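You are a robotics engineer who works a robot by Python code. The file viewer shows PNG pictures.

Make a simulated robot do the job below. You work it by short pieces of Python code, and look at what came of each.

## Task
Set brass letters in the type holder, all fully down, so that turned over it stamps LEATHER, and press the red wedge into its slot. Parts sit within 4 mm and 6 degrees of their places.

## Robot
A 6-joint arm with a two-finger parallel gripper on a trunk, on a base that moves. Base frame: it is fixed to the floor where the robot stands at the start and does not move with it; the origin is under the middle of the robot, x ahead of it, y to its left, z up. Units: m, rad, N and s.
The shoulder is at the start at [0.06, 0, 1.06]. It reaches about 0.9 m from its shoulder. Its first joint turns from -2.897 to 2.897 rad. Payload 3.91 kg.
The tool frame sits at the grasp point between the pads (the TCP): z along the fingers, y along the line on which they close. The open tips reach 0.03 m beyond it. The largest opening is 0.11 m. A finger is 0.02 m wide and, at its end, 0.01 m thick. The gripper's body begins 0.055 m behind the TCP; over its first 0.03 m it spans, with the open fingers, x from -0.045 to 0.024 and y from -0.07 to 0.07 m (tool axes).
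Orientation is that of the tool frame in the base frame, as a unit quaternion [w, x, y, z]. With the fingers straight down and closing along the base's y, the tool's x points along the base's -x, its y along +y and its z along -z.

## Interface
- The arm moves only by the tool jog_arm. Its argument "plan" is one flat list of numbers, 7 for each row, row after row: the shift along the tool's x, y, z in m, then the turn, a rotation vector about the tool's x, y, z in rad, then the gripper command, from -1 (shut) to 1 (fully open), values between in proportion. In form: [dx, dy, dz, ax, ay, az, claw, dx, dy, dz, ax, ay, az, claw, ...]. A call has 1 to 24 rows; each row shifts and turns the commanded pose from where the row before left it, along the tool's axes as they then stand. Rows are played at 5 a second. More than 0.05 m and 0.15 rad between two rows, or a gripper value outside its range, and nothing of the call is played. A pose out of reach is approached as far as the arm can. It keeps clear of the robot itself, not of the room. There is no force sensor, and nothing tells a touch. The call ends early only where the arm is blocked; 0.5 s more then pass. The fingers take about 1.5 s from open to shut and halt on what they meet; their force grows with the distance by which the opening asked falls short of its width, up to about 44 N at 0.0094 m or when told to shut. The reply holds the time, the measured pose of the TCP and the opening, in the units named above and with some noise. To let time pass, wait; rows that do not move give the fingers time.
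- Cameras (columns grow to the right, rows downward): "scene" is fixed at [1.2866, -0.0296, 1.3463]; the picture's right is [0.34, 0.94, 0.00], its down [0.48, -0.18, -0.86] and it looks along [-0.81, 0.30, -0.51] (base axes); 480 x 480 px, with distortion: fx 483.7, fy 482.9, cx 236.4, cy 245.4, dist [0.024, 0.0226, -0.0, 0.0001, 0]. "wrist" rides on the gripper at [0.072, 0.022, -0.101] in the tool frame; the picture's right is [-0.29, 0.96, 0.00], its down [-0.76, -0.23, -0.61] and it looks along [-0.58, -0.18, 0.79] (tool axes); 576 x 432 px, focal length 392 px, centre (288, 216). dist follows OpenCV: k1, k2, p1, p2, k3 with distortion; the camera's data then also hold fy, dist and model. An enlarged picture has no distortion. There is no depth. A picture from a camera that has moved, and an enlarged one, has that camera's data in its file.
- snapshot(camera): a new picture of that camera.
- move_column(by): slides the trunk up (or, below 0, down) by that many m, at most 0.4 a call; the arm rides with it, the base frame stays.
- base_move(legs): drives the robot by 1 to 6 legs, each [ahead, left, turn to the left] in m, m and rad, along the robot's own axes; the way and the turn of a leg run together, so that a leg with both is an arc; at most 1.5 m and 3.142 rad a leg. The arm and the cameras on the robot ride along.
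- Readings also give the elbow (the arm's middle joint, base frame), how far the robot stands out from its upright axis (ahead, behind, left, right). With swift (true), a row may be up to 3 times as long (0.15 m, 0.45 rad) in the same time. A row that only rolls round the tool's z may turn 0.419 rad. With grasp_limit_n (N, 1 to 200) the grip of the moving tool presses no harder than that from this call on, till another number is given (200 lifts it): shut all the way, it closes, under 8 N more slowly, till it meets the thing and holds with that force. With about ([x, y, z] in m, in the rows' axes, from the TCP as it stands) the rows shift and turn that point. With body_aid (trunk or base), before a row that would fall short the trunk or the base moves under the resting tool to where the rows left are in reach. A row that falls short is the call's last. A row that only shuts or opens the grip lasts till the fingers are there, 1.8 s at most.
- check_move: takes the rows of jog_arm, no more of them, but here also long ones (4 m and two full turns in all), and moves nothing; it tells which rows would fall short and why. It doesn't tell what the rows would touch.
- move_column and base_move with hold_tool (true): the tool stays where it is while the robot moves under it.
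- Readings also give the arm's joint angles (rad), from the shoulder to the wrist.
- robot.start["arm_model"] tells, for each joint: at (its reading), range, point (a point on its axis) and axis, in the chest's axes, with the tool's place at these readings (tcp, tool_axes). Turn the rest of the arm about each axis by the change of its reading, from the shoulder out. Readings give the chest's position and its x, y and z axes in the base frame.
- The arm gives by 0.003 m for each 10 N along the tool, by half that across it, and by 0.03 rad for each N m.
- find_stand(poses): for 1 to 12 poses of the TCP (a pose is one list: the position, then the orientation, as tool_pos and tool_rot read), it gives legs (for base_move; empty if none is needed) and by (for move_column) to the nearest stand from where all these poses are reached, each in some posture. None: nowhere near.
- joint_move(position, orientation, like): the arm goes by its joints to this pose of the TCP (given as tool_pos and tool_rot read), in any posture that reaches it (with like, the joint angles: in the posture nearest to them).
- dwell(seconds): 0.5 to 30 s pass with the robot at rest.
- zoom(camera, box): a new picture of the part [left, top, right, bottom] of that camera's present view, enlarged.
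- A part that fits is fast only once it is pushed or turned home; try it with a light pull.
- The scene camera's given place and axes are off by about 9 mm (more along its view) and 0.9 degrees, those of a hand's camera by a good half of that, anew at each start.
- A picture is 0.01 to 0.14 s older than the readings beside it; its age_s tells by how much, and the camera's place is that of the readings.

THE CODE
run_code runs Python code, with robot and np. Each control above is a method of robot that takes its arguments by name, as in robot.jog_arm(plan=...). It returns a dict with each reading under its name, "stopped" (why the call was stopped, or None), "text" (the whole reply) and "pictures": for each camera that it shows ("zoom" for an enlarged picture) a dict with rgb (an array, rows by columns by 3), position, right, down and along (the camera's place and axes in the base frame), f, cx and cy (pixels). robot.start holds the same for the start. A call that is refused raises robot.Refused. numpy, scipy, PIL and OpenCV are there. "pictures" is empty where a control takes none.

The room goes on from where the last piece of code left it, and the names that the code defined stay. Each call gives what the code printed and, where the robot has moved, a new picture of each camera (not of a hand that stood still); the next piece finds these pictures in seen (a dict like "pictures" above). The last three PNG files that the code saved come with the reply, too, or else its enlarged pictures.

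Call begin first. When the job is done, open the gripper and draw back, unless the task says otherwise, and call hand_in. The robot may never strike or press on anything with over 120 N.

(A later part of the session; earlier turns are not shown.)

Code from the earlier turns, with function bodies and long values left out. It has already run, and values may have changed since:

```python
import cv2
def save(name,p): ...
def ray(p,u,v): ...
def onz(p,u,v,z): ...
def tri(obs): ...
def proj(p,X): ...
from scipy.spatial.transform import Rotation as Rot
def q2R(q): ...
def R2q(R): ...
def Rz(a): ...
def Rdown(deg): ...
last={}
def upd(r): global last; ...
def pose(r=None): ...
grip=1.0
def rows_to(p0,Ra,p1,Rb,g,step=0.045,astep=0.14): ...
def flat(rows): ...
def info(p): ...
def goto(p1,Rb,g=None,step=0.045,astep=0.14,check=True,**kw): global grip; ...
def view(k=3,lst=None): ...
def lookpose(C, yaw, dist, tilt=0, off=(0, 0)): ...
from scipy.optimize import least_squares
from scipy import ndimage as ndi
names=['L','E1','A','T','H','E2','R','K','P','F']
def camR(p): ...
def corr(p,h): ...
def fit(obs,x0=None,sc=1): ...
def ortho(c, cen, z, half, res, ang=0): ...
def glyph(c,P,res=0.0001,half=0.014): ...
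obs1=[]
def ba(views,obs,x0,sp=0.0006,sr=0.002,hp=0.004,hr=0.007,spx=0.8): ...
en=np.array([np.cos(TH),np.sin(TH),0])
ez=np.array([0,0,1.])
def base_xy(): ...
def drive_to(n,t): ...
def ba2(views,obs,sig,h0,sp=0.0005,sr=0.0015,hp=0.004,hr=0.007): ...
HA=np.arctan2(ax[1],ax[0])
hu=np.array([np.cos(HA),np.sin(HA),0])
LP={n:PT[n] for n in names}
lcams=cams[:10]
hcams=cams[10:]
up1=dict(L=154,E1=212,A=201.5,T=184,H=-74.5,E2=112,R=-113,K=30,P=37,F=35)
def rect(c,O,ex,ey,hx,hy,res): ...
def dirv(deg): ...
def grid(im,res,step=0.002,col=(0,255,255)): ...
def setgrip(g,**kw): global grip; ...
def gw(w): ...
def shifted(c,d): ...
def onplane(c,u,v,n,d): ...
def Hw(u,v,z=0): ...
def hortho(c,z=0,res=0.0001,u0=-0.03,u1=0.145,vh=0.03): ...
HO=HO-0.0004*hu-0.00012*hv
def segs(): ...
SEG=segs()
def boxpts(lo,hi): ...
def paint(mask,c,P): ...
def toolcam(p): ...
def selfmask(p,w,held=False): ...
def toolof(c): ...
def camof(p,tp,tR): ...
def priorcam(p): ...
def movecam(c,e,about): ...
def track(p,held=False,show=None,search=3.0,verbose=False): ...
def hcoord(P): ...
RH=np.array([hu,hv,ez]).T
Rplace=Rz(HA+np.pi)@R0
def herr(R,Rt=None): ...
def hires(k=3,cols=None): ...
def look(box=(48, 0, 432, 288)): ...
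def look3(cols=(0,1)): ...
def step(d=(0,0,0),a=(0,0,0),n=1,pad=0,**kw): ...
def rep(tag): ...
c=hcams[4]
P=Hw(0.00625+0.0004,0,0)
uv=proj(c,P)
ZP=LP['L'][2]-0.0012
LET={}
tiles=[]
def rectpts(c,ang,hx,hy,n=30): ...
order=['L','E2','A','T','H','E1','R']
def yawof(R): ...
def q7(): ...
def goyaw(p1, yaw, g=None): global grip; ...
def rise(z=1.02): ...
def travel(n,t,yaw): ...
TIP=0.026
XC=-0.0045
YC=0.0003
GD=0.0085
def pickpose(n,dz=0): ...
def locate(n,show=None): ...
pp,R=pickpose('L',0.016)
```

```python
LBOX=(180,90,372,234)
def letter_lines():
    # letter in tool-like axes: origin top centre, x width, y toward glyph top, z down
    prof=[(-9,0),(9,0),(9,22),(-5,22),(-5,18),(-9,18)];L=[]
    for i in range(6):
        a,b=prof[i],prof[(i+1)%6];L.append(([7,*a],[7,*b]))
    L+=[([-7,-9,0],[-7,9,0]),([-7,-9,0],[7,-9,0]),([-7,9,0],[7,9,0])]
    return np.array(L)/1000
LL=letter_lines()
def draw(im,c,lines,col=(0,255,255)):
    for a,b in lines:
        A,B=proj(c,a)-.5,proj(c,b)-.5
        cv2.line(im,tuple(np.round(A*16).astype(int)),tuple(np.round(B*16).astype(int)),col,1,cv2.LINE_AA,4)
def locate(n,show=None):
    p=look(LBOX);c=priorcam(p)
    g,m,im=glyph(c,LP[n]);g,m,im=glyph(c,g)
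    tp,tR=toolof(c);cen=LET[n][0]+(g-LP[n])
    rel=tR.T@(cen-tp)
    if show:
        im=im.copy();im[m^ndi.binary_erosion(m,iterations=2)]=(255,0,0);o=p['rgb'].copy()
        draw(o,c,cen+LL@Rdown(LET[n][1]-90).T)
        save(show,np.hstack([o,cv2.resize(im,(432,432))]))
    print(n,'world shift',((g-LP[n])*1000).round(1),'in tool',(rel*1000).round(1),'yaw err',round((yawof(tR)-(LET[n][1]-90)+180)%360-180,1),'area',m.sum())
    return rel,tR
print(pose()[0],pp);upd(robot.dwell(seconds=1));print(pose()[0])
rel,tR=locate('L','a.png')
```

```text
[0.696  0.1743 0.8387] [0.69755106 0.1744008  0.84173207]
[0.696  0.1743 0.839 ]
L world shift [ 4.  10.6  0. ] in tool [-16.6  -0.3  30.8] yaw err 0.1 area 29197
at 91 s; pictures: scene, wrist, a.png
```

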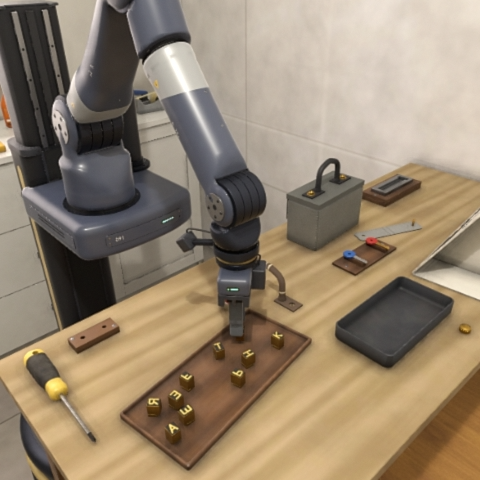

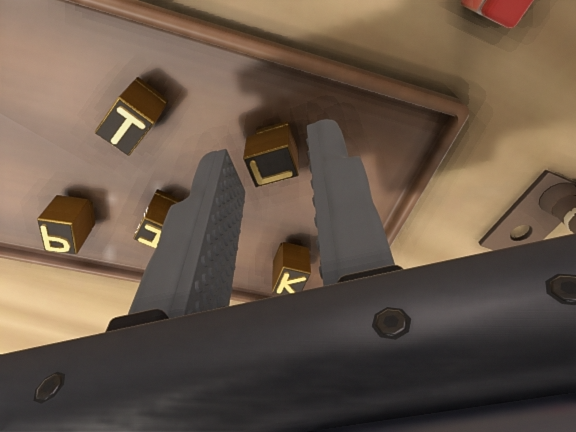

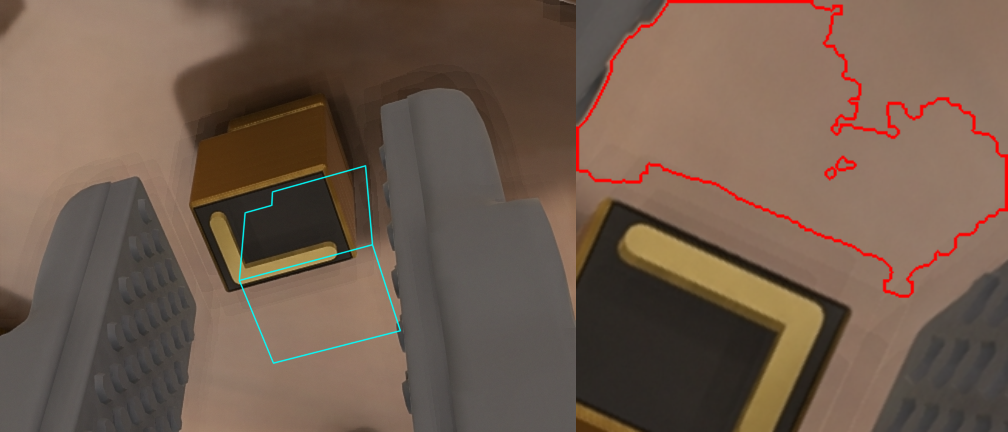

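```python
def satmap(p):
    f=cv2.GaussianBlur(p['rgb'].astype(np.float32),(0,0),0.7)
    return (f[...,0]-f[...,2])/(f[...,0]+f[...,2]+12),np.log(f.sum(2)/3+10)
# model edges: (a, b, a point on the inner (brass / dark) side, channel)
EDG=[([6.4,-7.5,0],[6.4,7.5,0],[7,0,5],0),          # plate -> brass face
     ([7,-8.9,2],[7,-8.9,17],[7,0,10],0),             # glyph-bottom side of the face
     ([6.85,-8.3,17.9],[6.85,-5.8,17.9],[7,-7,10],0), # overhang
     ([6.85,-4,21.85],[6.85,8,21.85],[7,2,10],0),     # foot
     ([6.9,-4.9,19],[6.9,-4.9,21.3],[7,2,20],0),
     ([-6.4,-7.5,0],[-6.4,7.5,0],[0,0,0],1),          # plate's far edge
     ([-5.5,-8.4,0],[5.5,-8.4,0],[0,0,0],1),
     ([-5.5,8.4,0],[5.5,8.4,0],[0,0,0],1)]
EP=[]
for a,b,i_,ch in EDG:
    a,b,i_=np.array(a,float),np.array(b,float),np.array(i_,float);L_=np.linalg.norm(b-a);n=max(3,int(L_/0.8))
    for t in np.linspace(0,1,n): EP.append(np.r_[(a+(b-a)*t)/1000,(b-a)/L_/1000,i_/1000,ch])
EP=np.array(EP)
def fitletter(p,c,cen,R,search=0.005,sig=(.005,.005,1e-5,1e-4,1e-4,.05),EP=EP):
    # cen,R: first guess of the top centre and axes; returns refined ones. sig: priors along letter's axes
    s,l=satmap(p);ch=EP[:,9]
    def geo(cen,R):
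        P=proj(c,cen+EP[:,:3]@R.T).T;T=proj(c,cen+(EP[:,:3]+EP[:,3:6])@R.T).T-P;T/=np.linalg.norm(T,axis=1)[:,None]
        N=T[:,::-1]*[1,-1];I=proj(c,cen+EP[:,6:9]@R.T).T-P;N*=np.sign((N*I).sum(1))[:,None];return P,N
    def samp(Q):
        a=ndi.map_coordinates(s,[Q[...,1]-.5,Q[...,0]-.5],order=1,mode='nearest');b=ndi.map_coordinates(l,[Q[...,1]-.5,Q[...,0]-.5],order=1,mode='nearest')
        return np.where(ch==0,a*2,-b)
    k=p['f']/1176.9;P,N=geo(cen,R);g=np.arange(-search,search+1e-9,0.00025)
    J=[(geo(cen+R[:,i]*0.001,R)[0]-P)/0.001 for i in (0,1)]
    DX,DY=np.meshgrid(g,g);Q=P+DX[...,None,None]*J[0]+DY[...,None,None]*J[1]
    sc=np.clip(samp(Q+2.5*k*N)-samp(Q-2.5*k*N),-.2,.6).sum(-1);i=np.unravel_index(sc.argmax(),sc.shape)
    e=np.array([DX[i],DY[i],0,0,0,0.])
    app=lambda e:(cen+R@e[:3],R@Rot.from_rotvec(e[3:]).as_matrix())
    for it,W in enumerate((7,4,3)):
        P,N=geo(*app(e));t=np.arange(-W,W+.01,.25)*k;Q=P+t[:,None,None]*N
        G=samp(Q+1.2*k*N)-samp(Q-1.2*k*N);j=G.argmax(0);ok=(G.max(0)>0.15)&(j>0)&(j<len(t)-1);M=P+t[j][:,None]*N
        def r_(e):
            r=((geo(*app(e))[0]-M)*N).sum(1)[ok]/k
            return np.r_[np.sign(r)*np.sqrt(np.log1p(r*r)),e/np.array(sig)]
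        e=least_squares(r_,e,x_scale=0.001).x
    r=((geo(*app(e))[0]-M)*N).sum(1)[ok]/k
    return (*app(e),ok.mean(),np.median(np.abs(r)))
def locate(n,show=None):
    p=look(LBOX);c=priorcam(p);tp,tR=toolof(c)
    cen,R,fr,md=fitletter(p,c,LET[n][0],Rdown(LET[n][1]-90))
    rel=tR.T@(cen-tp);ye=(yawof(tR)-yawof(R)+180)%360-180
    if show:
        o=p['rgb'].copy();draw(o,c,cen+LL@R.T);save(show,o)
    print(n,'world shift',((cen-LET[n][0])*1000).round(1),'in tool',(rel*1000).round(1),'yaw err',round(ye,1),'fit',round(fr,2),round(md,2))
    return rel,tR,ye,fr
rel,tR,ye,fr=locate('L','a.png')
```

```text
L world shift [ 1.  -1.5  0. ] in tool [-4.4 -2.7 30.8] yaw err 0.0 fit 0.83 0.2
at 91 s; pictures: a.png
```

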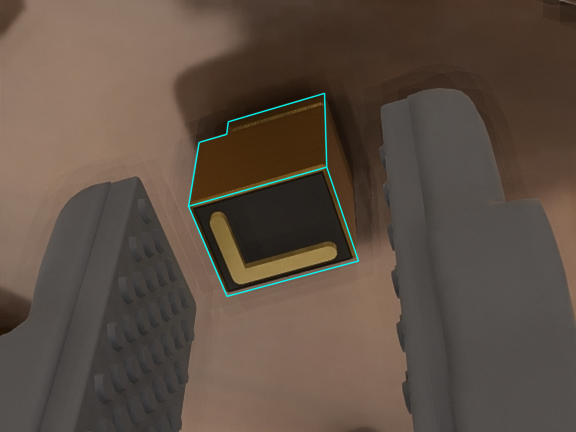

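```python
p=look(LBOX);c=priorcam(p);tp,tR=toolof(c)
cen,R,fr,md=fitletter(p,c,LET['L'][0],Rdown(LET['L'][1]-90),sig=(.005,.005,.005,1e-4,1e-4,.05));print((tR.T@(cen-tp)*1000).round(1),fr,md)
step((rel[0]-XC,rel[1]-YC,0),pad=1)
rel,tR,ye,fr=locate('L')
step((rel[0]-XC,rel[1]-YC,rel[2]-(TIP-GD)),n=3,pad=1)
rel,tR,ye,fr=locate('L','a.png');print(last['tool_pos'])
p=robot.zoom(camera='scene',box=[200,295,280,375])['pictures']['zoom'];save('b.png',p)
```

```text
[-4.1 -2.6 30.3] 0.8514851485148515 0.26839726360614635
L world shift [ 1.6 -0.5  0. ] in tool [-5.1 -0.4 32.1] yaw err -0.4 fit 0.79 0.94
L world shift [ 1.3 -1.2  0. ] in tool [-4.5  0.3 16.2] yaw err -0.3 fit 0.87 0.6
[0.6986, 0.1731, 0.8252]
at 92 s; pictures: scene, wrist, a.png, b.png
```

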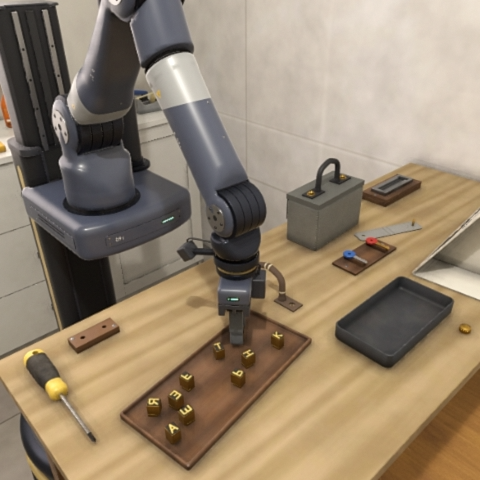

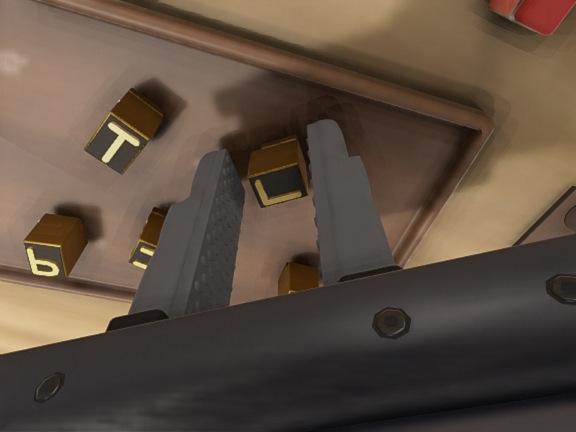

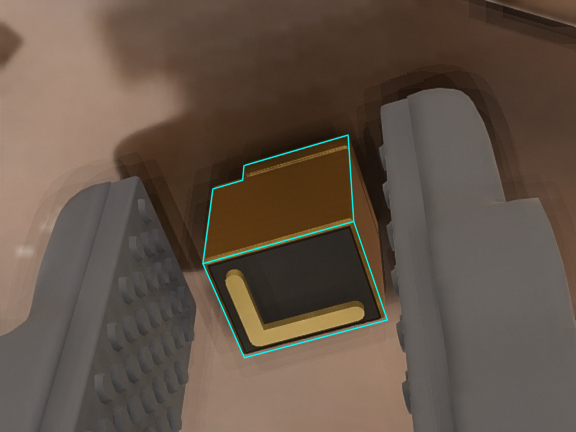

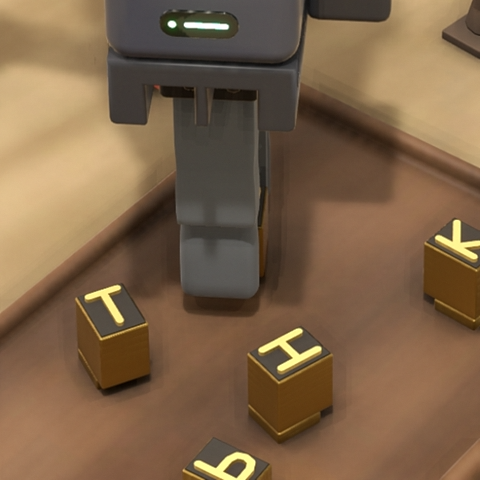

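```python
def heldpose(show=None,guess=None):
    p=look(LBOX);c=toolcam(p)
    cen,R,fr,md=fitletter(p,c,np.array(guess if guess is not None else [XC,YC,TIP-GD]),np.eye(3),search=0.003,sig=(.005,.002,.003,.01,.03,.02))
    if show:
        o=p['rgb'].copy();draw(o,c,cen+LL@R.T);save(show,o)
    print('held',(cen*1000).round(2),'rot',(Rot.from_matrix(R).as_rotvec()*1000).round(0),'fit',round(fr,2),round(md,2),'open',last['opening'])
    return cen,R
step((0,0,-0.0015),pad=1);heldpose()
setgrip(-1,grasp_limit_n=20);upd(robot.dwell(seconds=0.5));heldpose('a.png');print(last['tool_pos'])
step((0,0,-0.03),n=3);hc,hR=heldpose('b.png')
p=robot.zoom(camera='scene',box=[200,280,280,360])['pictures']['zoom'];save('c.png',p)
```

```text
held [-4.16 -0.06 16.33] rot [-5.  2. -5.] fit 0.9 0.27 open 0.0279
held [-4.48 -0.03 16.25] rot [11.  1.  2.] fit 0.68 0.24 open 0.0173
[0.6979, 0.1735, 0.8259]
held [-4.27  0.28 15.93] rot [-1.  4. -5.] fit 0.71 0.09 open 0.0173
at 95 s; pictures: scene, wrist, a.png, b.png, c.png
```

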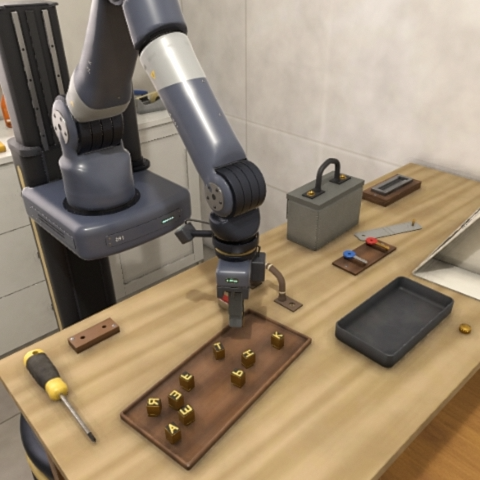

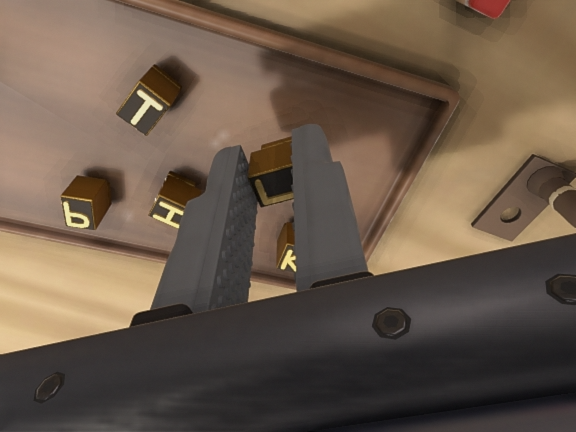

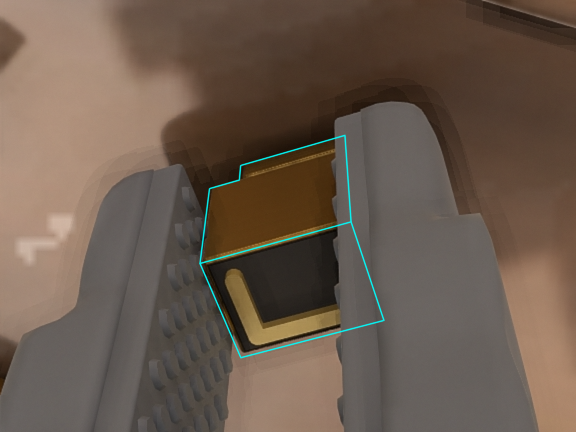

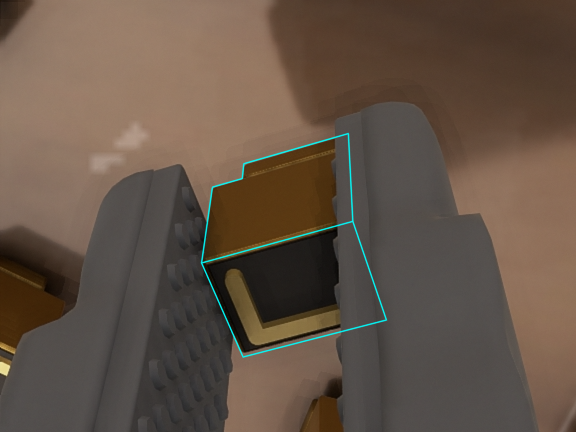

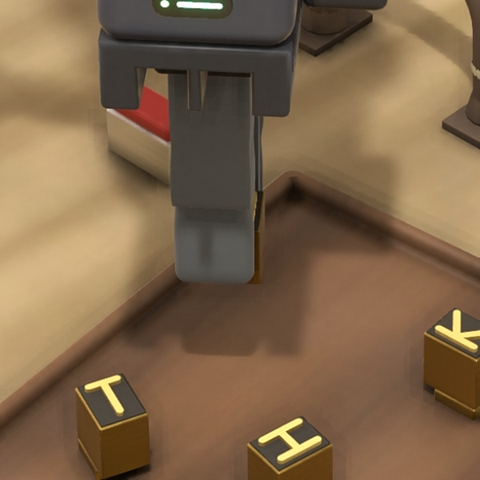

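```python
YP=np.degrees(HA)-180
def placepose(hc,u,v,z):
    # tool pose that puts the held letter's foot centre at holder coords (mm)
    return Hw(u/1000,v/1000,z/1000)-Rplace@(hc+np.array([0,0,0.022]))
def state(show=None,hcR=None):
    p=look3();c=track(p,held=True,search=4.0);tp,tR=toolof(c)
    cen,R,fr,md=fitletter(p,toolcam(p),hc,np.eye(3),search=0.002,sig=(.005,.001,.001,.005,.03,.01))
    foot=hcoord(tp+tR@(cen+R@np.array([0,0,0.022])));er=herr(tR@R)
    print('foot',foot.round(2),'rot',er.round(0),'| in tool',(cen*1000).round(1),round(fr,2),'| tcp vis',hcoord(tp).round(1),'read',hcoord(p['tool'][0]).round(1))
    if show:
        o=p['rgb'].copy();draw(o,toolcam(p),cen+LL@R.T)
        for (u,v,oo,hl) in SEG:
            x,y=proj(c,Hw(u/1000,v/1000));cv2.circle(o,(int(x),int(y)),2,(255,0,0),-1)
        save(show,o[:800,400:1152])
    return foot,er,tR
def hstep(d,rot=(0,0,0),n=1,pad=1,**kw):
    # shift (mm) and turn (mrad) in holder axes, about the held foot
    tR=pose()[1];return step(tR.T@RH@np.array(d,float)/1000,tR.T@RH@np.array(rot,float)/1000,n=n,pad=pad,**kw)
travel(0.17,0.35,YP)
pp=placepose(hc,10,1,12)
goto([pp[0],pp[1],1.0],Rplace);goto(pp+0.03*ez,Rplace);goto(pp,Rplace,step=0.015)
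foot,er,tR=state('a.png')
```

```text
foot [11.35  1.7  10.81] rot [-12.  -3.  -1.] | in tool [-4.5  0.1 16.3] 0.8 | tcp vis [15.8  2.2 49. ] read [15.8  1.4 49.3]
at 108 s; pictures: scene, wrist, a.png
```

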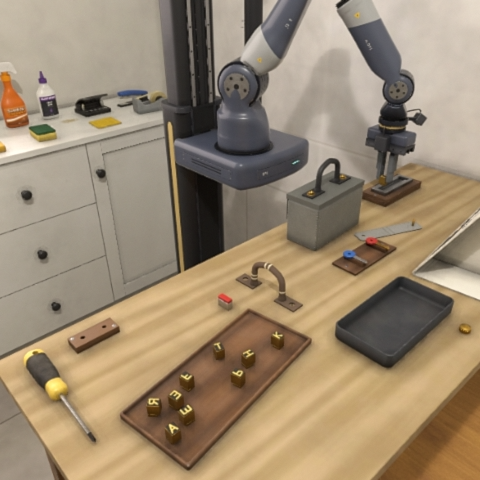

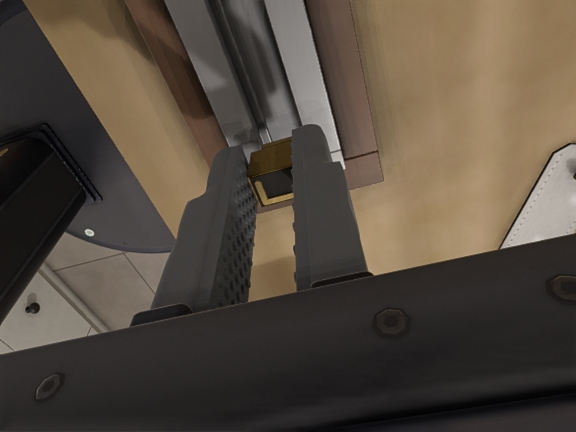

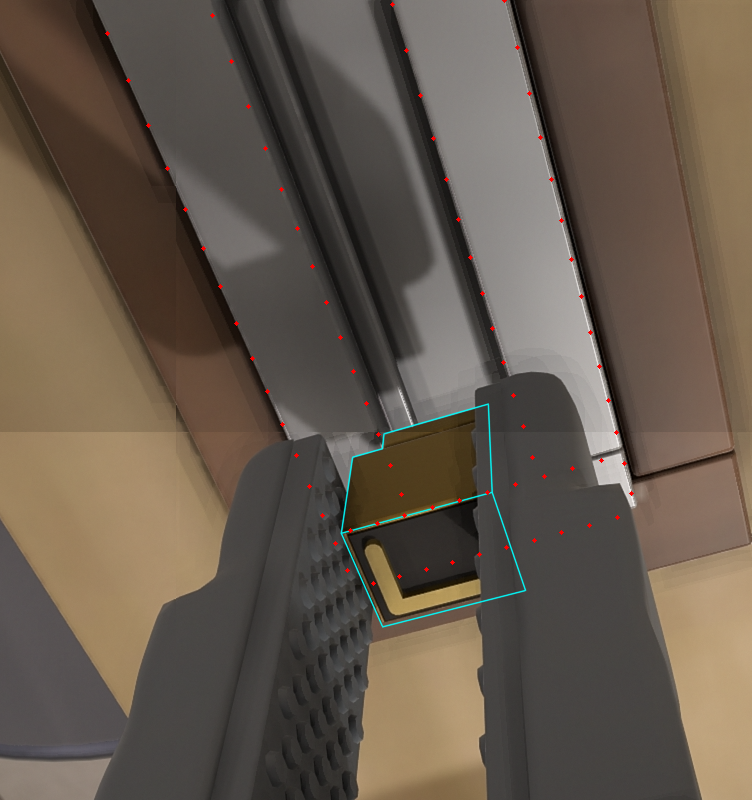

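```python
p=look3();c=track(p,held=True,search=4.0,verbose=True,show='a.png')
c0=priorcam(p);save('b.png',hortho(c0,res=0.0001,u0=-0.016,u1=0.13,vh=0.028))
m=selfmask(p,p['open'],True);save('c.png',(p['rgb']*(0.4+0.6*m[...,None])).astype(np.uint8)[:864,:1152])
```

```text
track n 25 0 med 0.075 corr [-0.14 -0.06 -0.41 -0.03 -0.17 -0.39]
at 108 s; pictures: a.png, b.png, c.png
```

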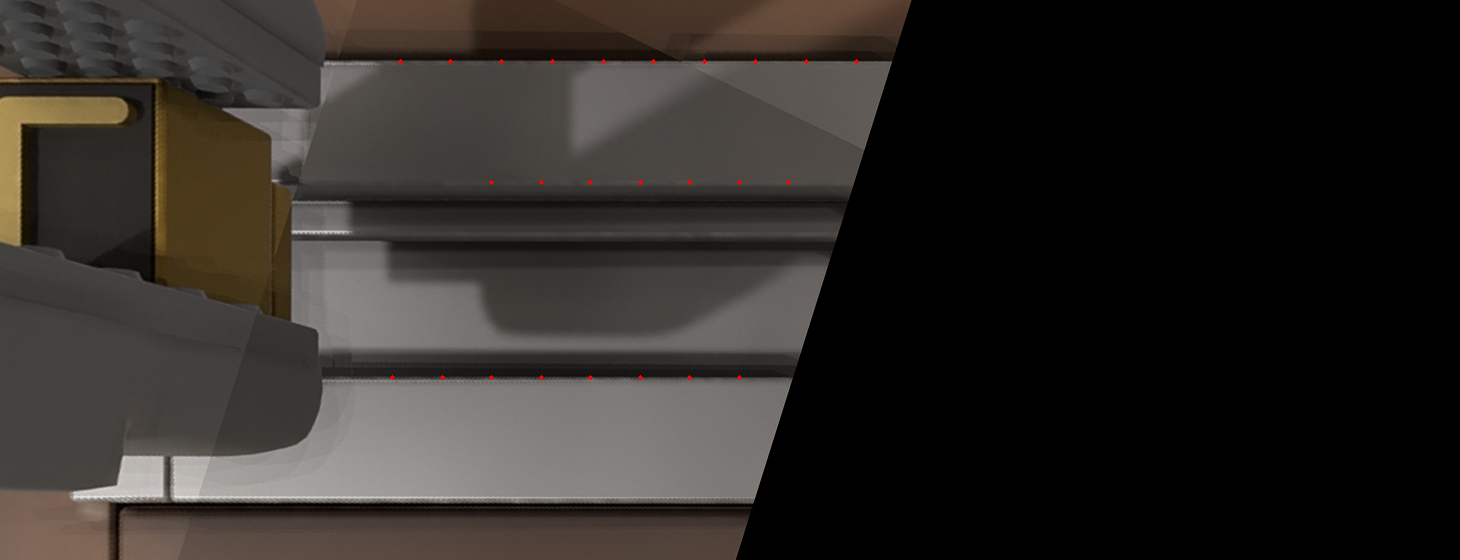

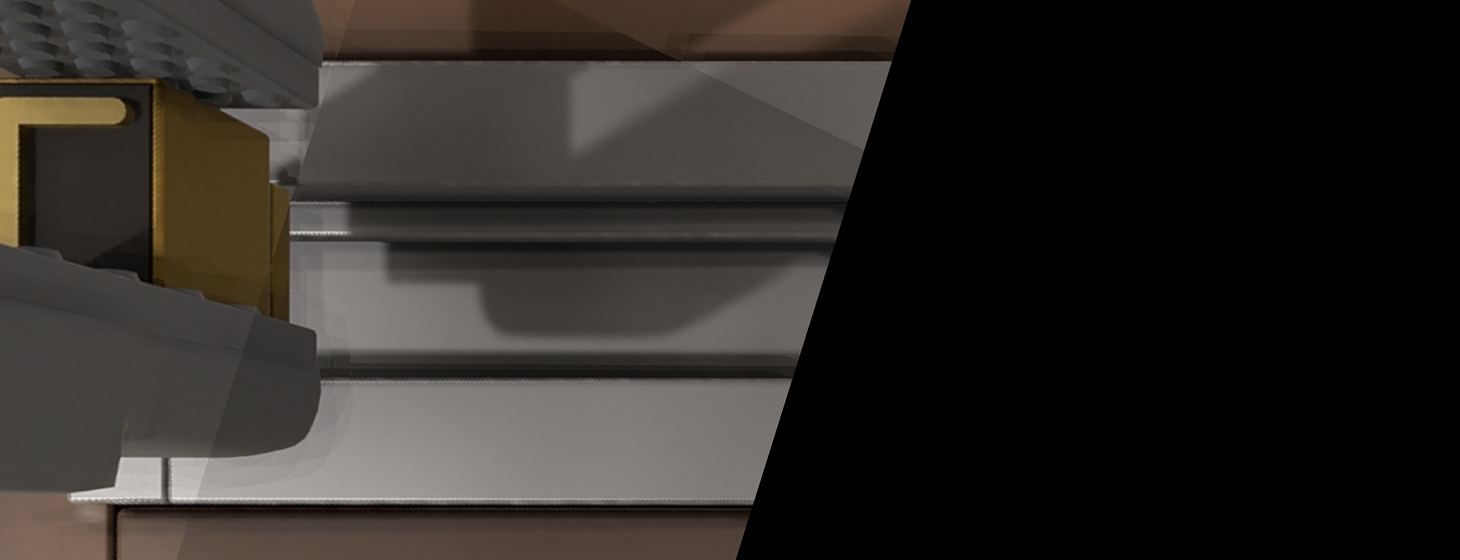

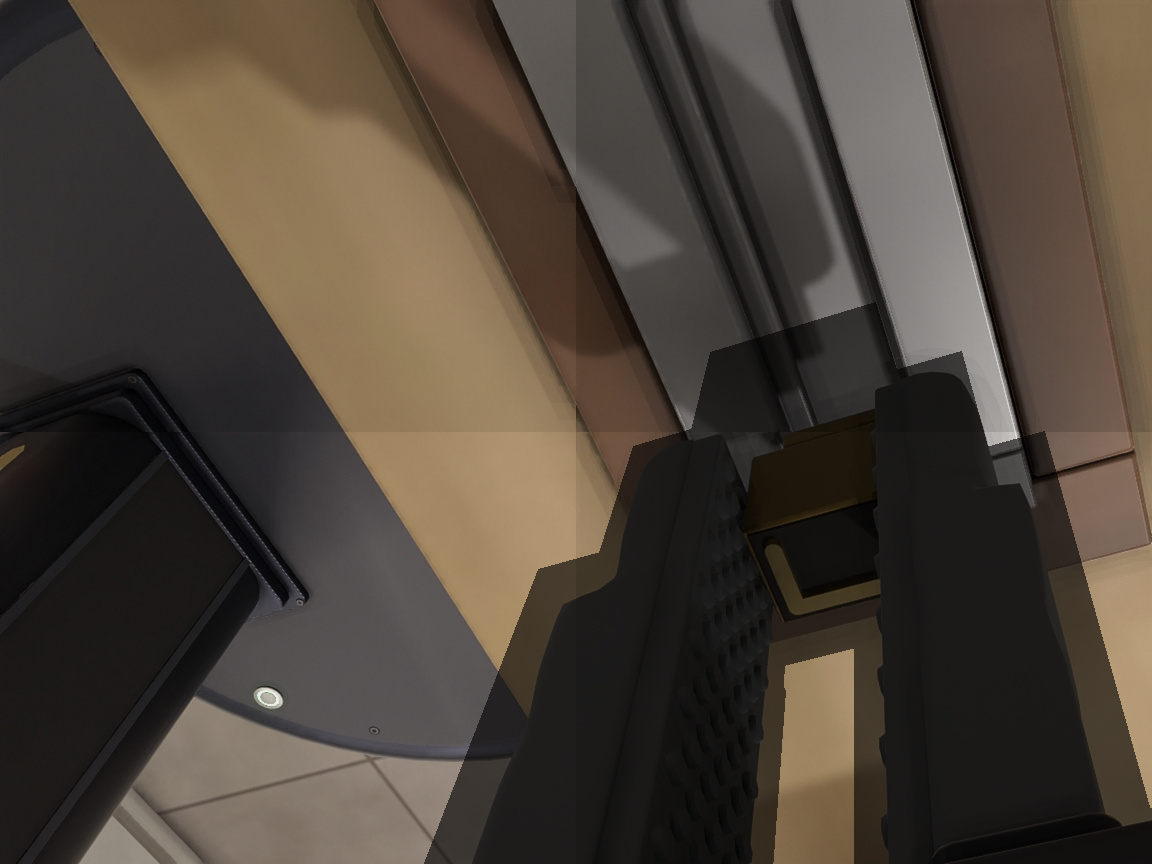

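```python
SEG[np.isclose(np.abs(SEG[:,1]),21.85)&(SEG[:,2]==0),1]*=21.95/21.85
def state(show=None):
    p=look3();c=track(p,held=True,search=4.0);tp,tR=toolof(c)
    cen,R,fr,md=fitletter(p,toolcam(p),hc,np.eye(3),search=0.002,sig=(.005,.001,.001,.003,.03,.003))
    foot=hcoord(tp+tR@(cen+R@np.array([0,0,0.022])));er=herr(tR)
    print('foot',foot.round(2),'toolrot',er.round(0),'| in tool',(cen*1000).round(1),'pitch',round(Rot.from_matrix(R).as_rotvec()[1]*1000),round(fr,2),'| tcp vis',hcoord(tp).round(1),'read',hcoord(p['tool'][0]).round(1))
    if show:
        o=p['rgb'].copy();draw(o,toolcam(p),cen+LL@R.T)
        for (u,v,oo,hl) in SEG:
            x,y=proj(c,Hw(u/1000,v/1000));cv2.circle(o,(int(x),int(y)),1,(255,0,0),-1)
        save(show,o[:800,400:1152])
    return foot,er,tR
foot,er,tR=state()
hstep([11-foot[0],1.2-foot[1],3-foot[2]],-er,n=2)
foot,er,tR=state()
assert abs(foot[1]-1.5)<1.5 and foot[0]>9.5
hstep([0,1.2-foot[1],-2-foot[2]],n=2)
foot,er,tR=state('a.png')
```

```text
foot [11.42  1.7  11.12] toolrot [-6.  3. -3.] | in tool [-4.4  0.2 16.1] pitch 5 0.8 | tcp vis [15.8  2.2 49.2] read [15.8  1.4 49.3]
foot [9.42 1.12 3.16] toolrot [ 1. -2. -2.] | in tool [-4.4  0.2 16.1] pitch 6 0.8 | tcp vis [13.6  1.3 41.3] read [14.1  0.7 41.1]
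Traceback (most recent call last):
  File "code33", line 16, in <module>
    assert abs(foot[1]-1.5)<1.5 and foot[0]>9.5
           ^^^^^^^^^^^^^^^^^^^^^^^^^^^^^^^^^^^^
AssertionError
at 109 s; pictures: scene, wrist, 387_zoom.png, 388_zoom.png, 389_zoom.png
```

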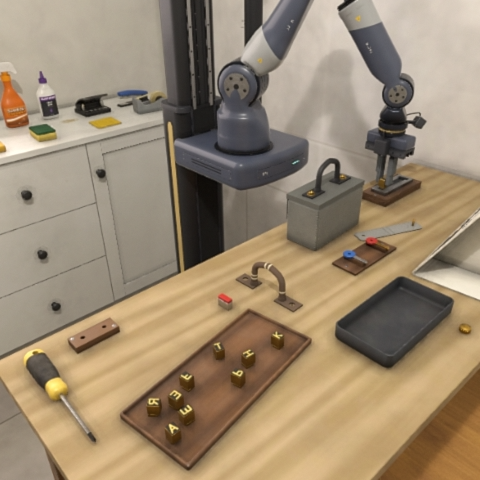

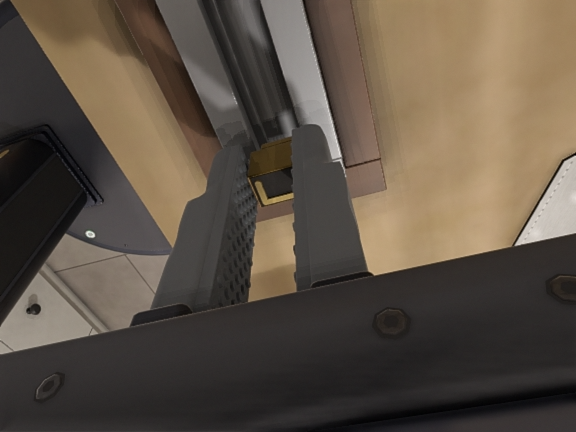

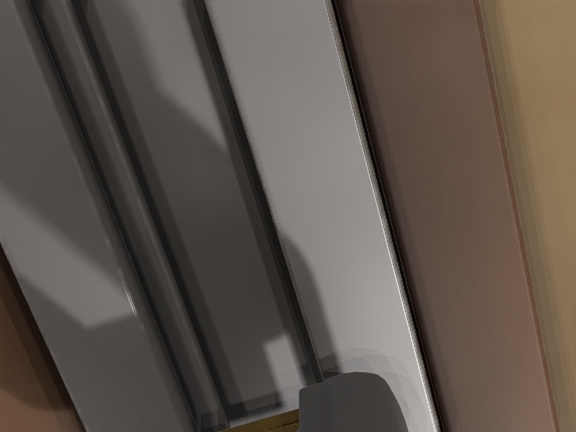

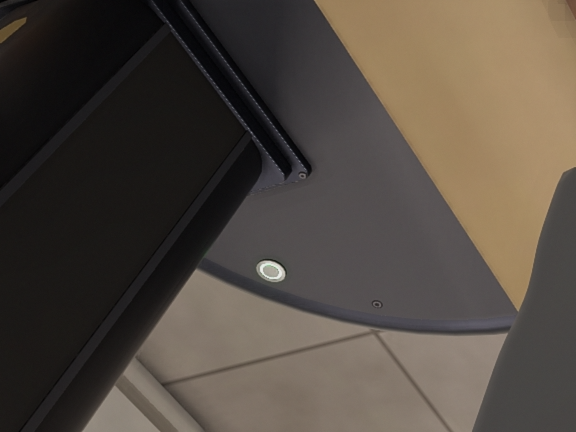

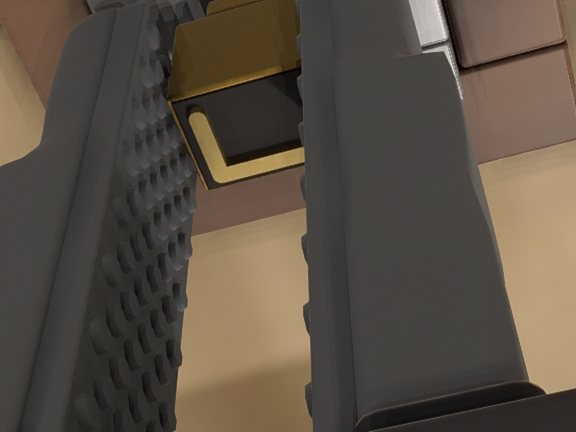

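```python
hstep([2,0.3,0])
foot,er,tR=state()
hstep([0,0,-2-foot[2]],n=2)
foot,er,tR=state('a.png')
```

```text
foot [11.44  1.7   2.4 ] toolrot [ 2. -1. -1.] | in tool [-4.3  0.3 16. ] pitch 5 0.79 | tcp vis [15.6  1.9 40.4] read [15.2  1.1 41. ]
foot [12.7   1.62 -0.98] toolrot [ 1. -2. -2.] | in tool [-4.3  0.2 16. ] pitch 7 0.8 | tcp vis [16.8  1.8 37. ] read [15.9  0.9 38.4]
at 110 s; pictures: scene, wrist, a.png
```

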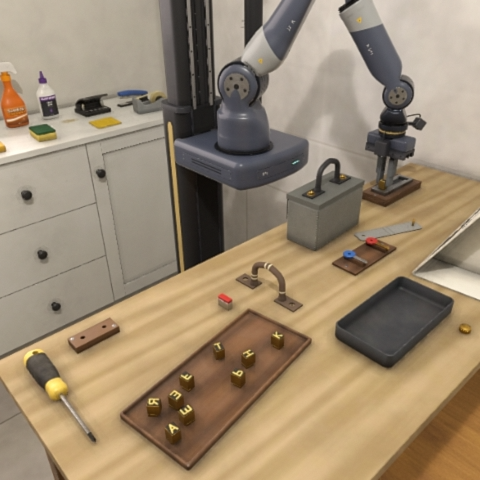

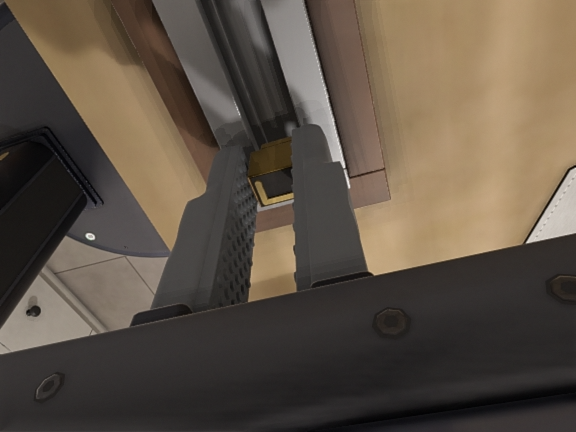

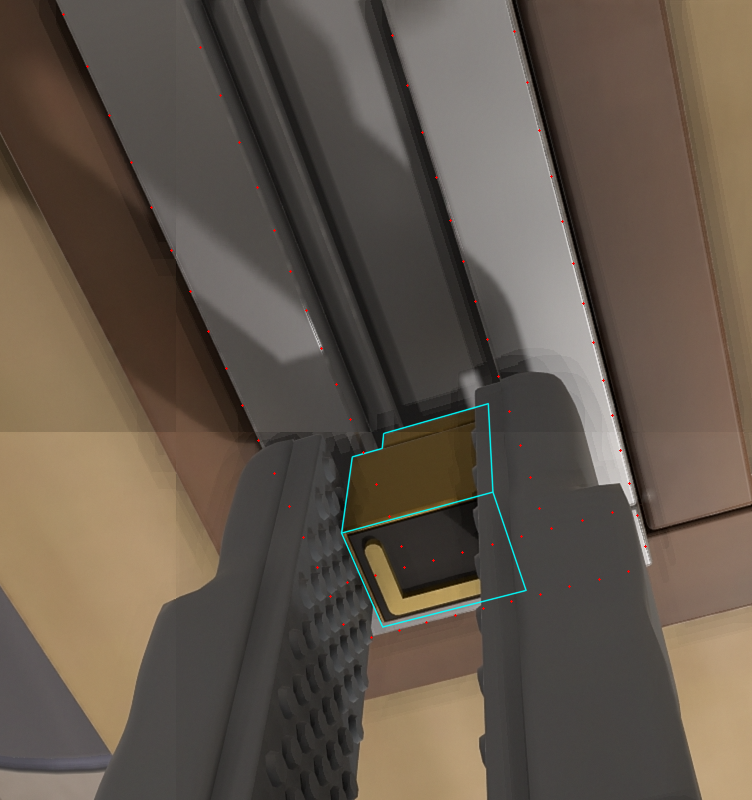

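```python
hstep([0,-0.4-foot[1],-0.7])
foot,er,tR=state()
if foot[1]>0.3:
    hstep([0,-0.6,0]);foot,er,tR=state()
hstep([0,0,-6-foot[2]],n=3)
foot,er,tR=state('a.png')
```

```text
foot [11.6  -0.4  -1.74] toolrot [ 1. -2. -2.] | in tool [-4.3  0.3 16. ] pitch 7 0.79 | tcp vis [15.7 -0.2 36.3] read [15.8 -0.1 36.9]
foot [12.73 -0.9  -5.92] toolrot [ 2. -0. -2.] | in tool [-4.4  0.2 16. ] pitch 7 0.79 | tcp vis [16.9 -0.7 32.1] read [17.6 -0.2 32.7]
at 112 s; pictures: scene, wrist, a.png
```

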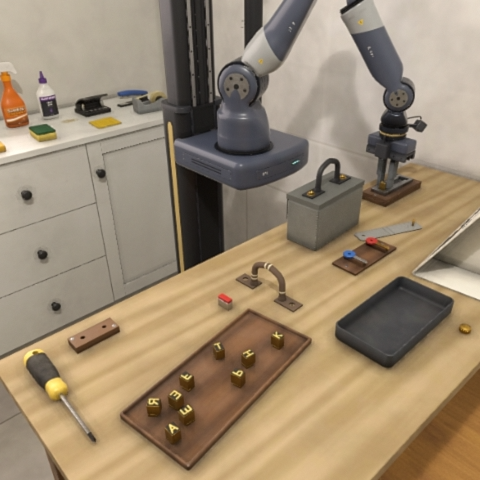

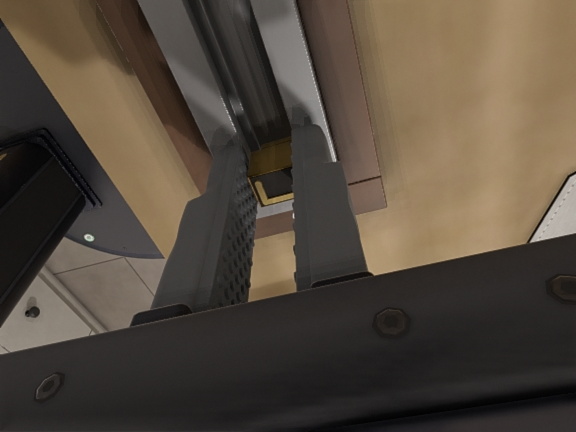

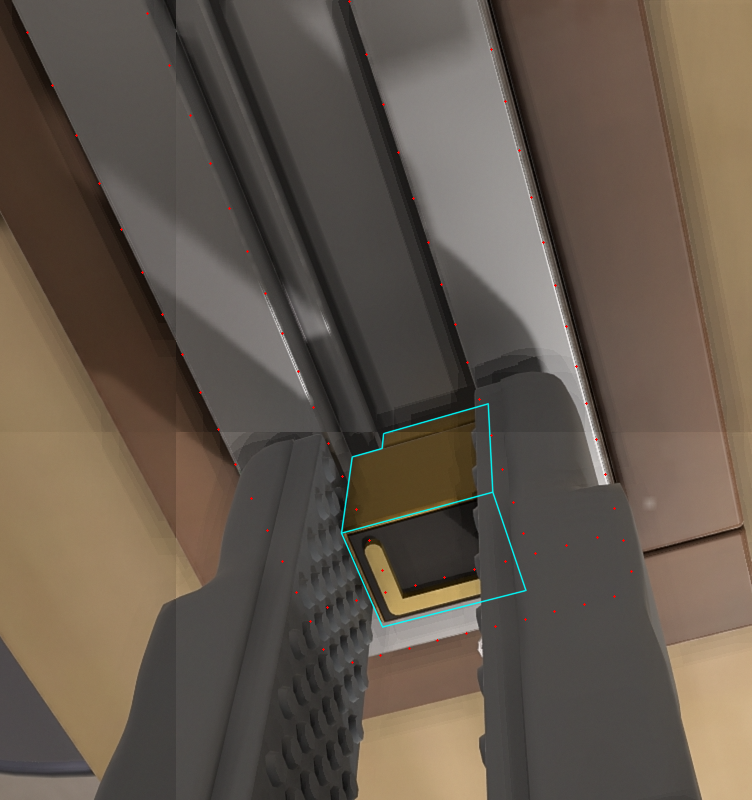

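```python
def selfmask(p,w,held=False):
    m=np.ones(p['rgb'].shape[:2],np.uint8);c=toolcam(p);k=p['f']/392.3
    for s in (1,-1):
        paint(m,c,boxpts([-.009,s*(w/2-.0003),-.005],[.011,s*(w/2+.0105),.0265]))
        paint(m,c,boxpts([-.009,s*(w/2-.0003),-.055],[.011,s*(w/2+.0155),.001]))
    if held: paint(m,c,boxpts(hc+HB[0],hc+HB[1]))
    P=np.array([[0,348],[576,230],[576,432],[0,432]],float);P=(P-[288,216])*k+[p['cx'],p['cy']]
    cv2.fillConvexPoly(m,P.astype(np.int32),0)
    m[p['rgb'].sum(2)==0]=0
    return m
HB=np.array([[-.0073,-.0095,-.0005],[.0075,.0095,.0225]])
hstep([-2,0.5,-2.3],n=2)
foot,er,tR=state()
hstep([6.8-foot[0],0,0],n=3)
foot,er,tR=state('a.png')
```

```text
foot [10.21 -0.89 -8.54] toolrot [ 1. -2. -2.] | in tool [-4.4  0.2 16. ] pitch 7 0.79 | tcp vis [14.4 -0.7 29.5] read [13.5 -1.6 29.7]
foot [ 8.31 -0.38 -8.28] toolrot [ 0. -5. -2.] | in tool [-4.3  0.3 15.9] pitch 6 0.79 | tcp vis [12.3 -0.1 29.7] read [11.8  0.7 29.9]
at 113 s; pictures: scene, wrist, a.png
```

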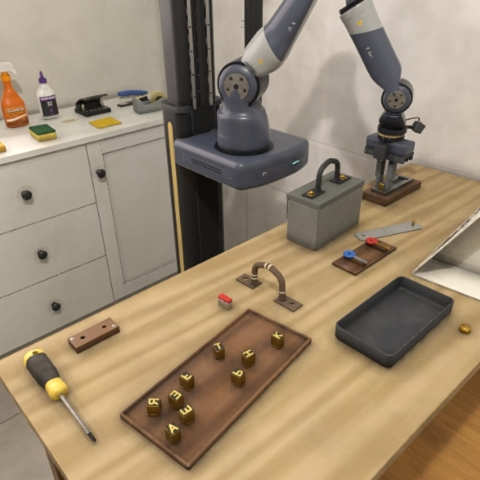

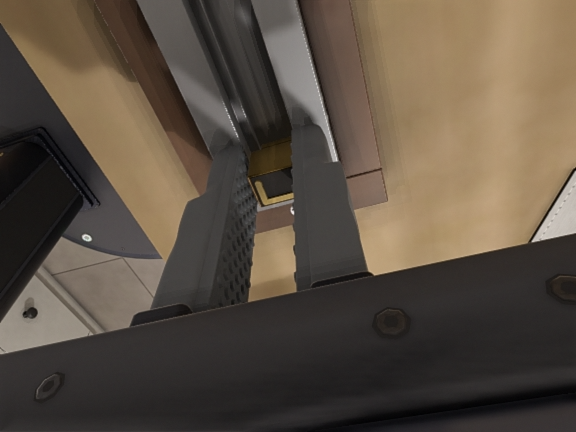

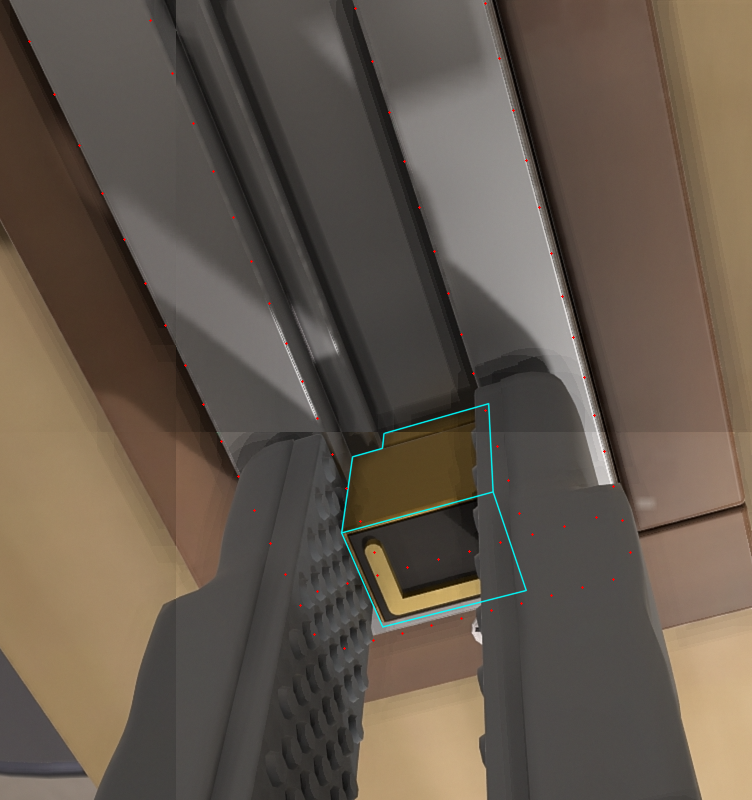

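```python
hstep([-0.7,0,-1.5]);foot,er,tR=state()
hstep([0,0,-1.0]);foot,er,tR=state()
hstep([0,0,-1.0]);foot,er,tR=state('a.png')
p=robot.zoom(camera='scene',box=[350,145,430,225])['pictures']['zoom'];save('b.png',p)
```

```text
foot [ 7.47 -0.32 -8.82] toolrot [-0. -5. -2.] | in tool [-4.3  0.3 15.9] pitch 5 0.79 | tcp vis [11.4  0.  29.1] read [11.4 -0.2 28.8]
foot [ 7.47 -0.35 -8.86] toolrot [ 2. -4. -2.] | in tool [-4.3  0.3 15.9] pitch 5 0.79 | tcp vis [11.5 -0.1 29. ] read [11.4 -0.4 28.8]
foot [ 7.5  -0.39 -8.84] toolrot [ 1. -3. -2.] | in tool [-4.2  0.3 15.8] pitch 5 0.79 | tcp vis [11.5 -0.1 29. ] read [11.4 -0.4 28.8]
at 115 s; pictures: scene, wrist, a.png, b.png
```

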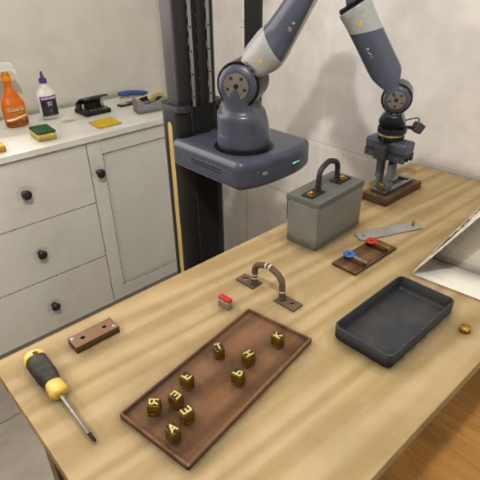

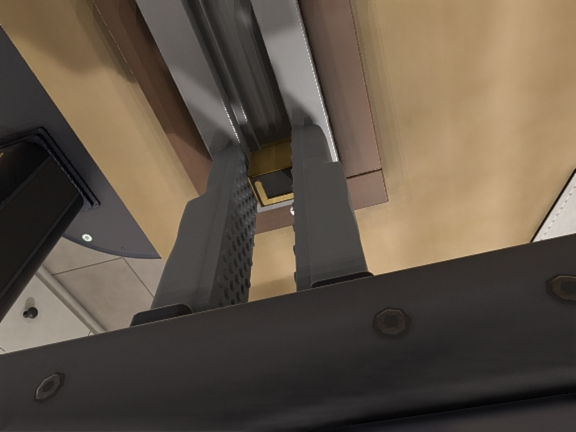

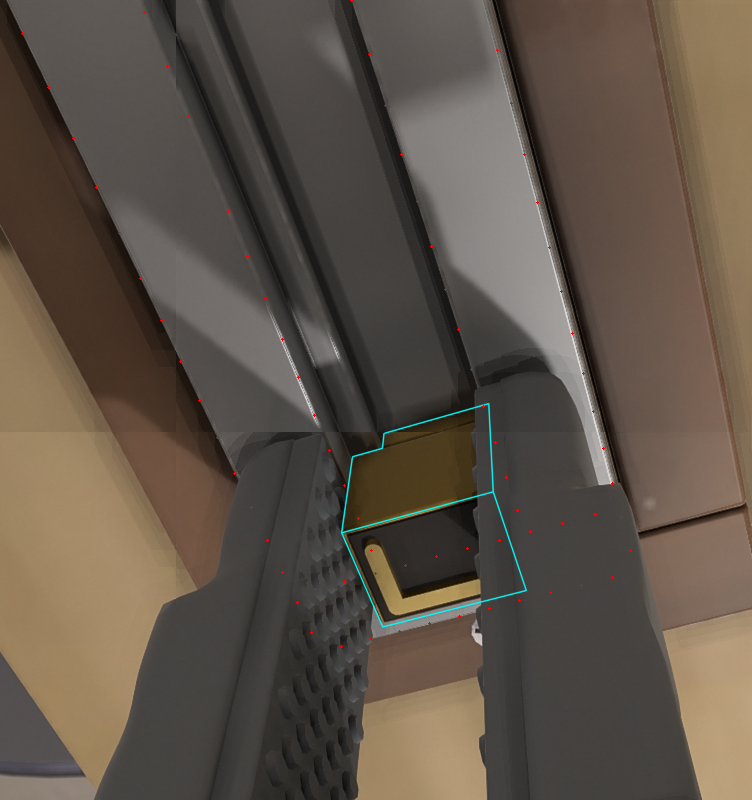

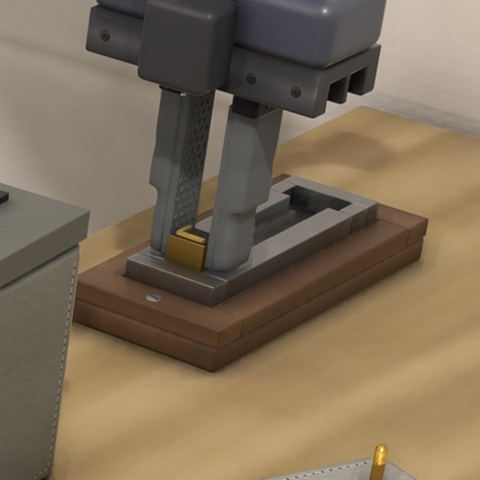

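```python
def seated(us,show=None,p=None):
    # fit standing letters (u guesses in mm) in the present view
    p=p or look3();c=track(p,search=4.0);o=p['rgb'].copy();out=[]
    for u in us:
        cen,R,fr,md=fitletter(p,c,Hw(u/1000,0,0.0125),Rplace,search=0.003,sig=(.005,.002,.003,.02,.02,.05))
        print('top',hcoord(cen).round(2),'rot',herr(R).round(0),round(fr,2),round(md,2));draw(o,c,cen+LL@R.T);out.append(hcoord(cen))
    print('tcp',hcoord(toolof(c)[0]).round(1))
    if show:
        for (u,v,oo,hl) in SEG:
            x,y=proj(c,Hw(u/1000,v/1000));cv2.circle(o,(int(x),int(y)),1,(255,0,0),-1)
        save(show,o[:800,400:1152])
    return out
hstep([0,0,2.0]);foot,er,tR=state()
setgrip(gw(0.028));upd(robot.dwell(seconds=0.5))
placed=[0.0072]
seated([7.2],'a.png')
hstep([0,0,25],n=3)
seated([7.2],'b.png')
p=robot.zoom(camera='scene',box=[350,145,430,225])['pictures']['zoom'];save('c.png',p)
```

```text
foot [ 7.45 -0.44 -8.79] toolrot [ 2. -4. -2.] | in tool [-4.3  0.3 15.9] pitch 6 0.79 | tcp vis [11.5 -0.2 29.1] read [11.4 -0.4 28.9]
top [ 7.04 -0.24 13.23] rot [-16. -10.   5.] 1.0 0.24
tcp [10.7 -0.8 28.7]
top [ 7.06 -0.15 12.95] rot [-16.  -9.   1.] 0.96 0.24
tcp [ 9.5  0.  53.5]
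at 118 s; pictures: scene, wrist, a.png, b.png, c.png
```

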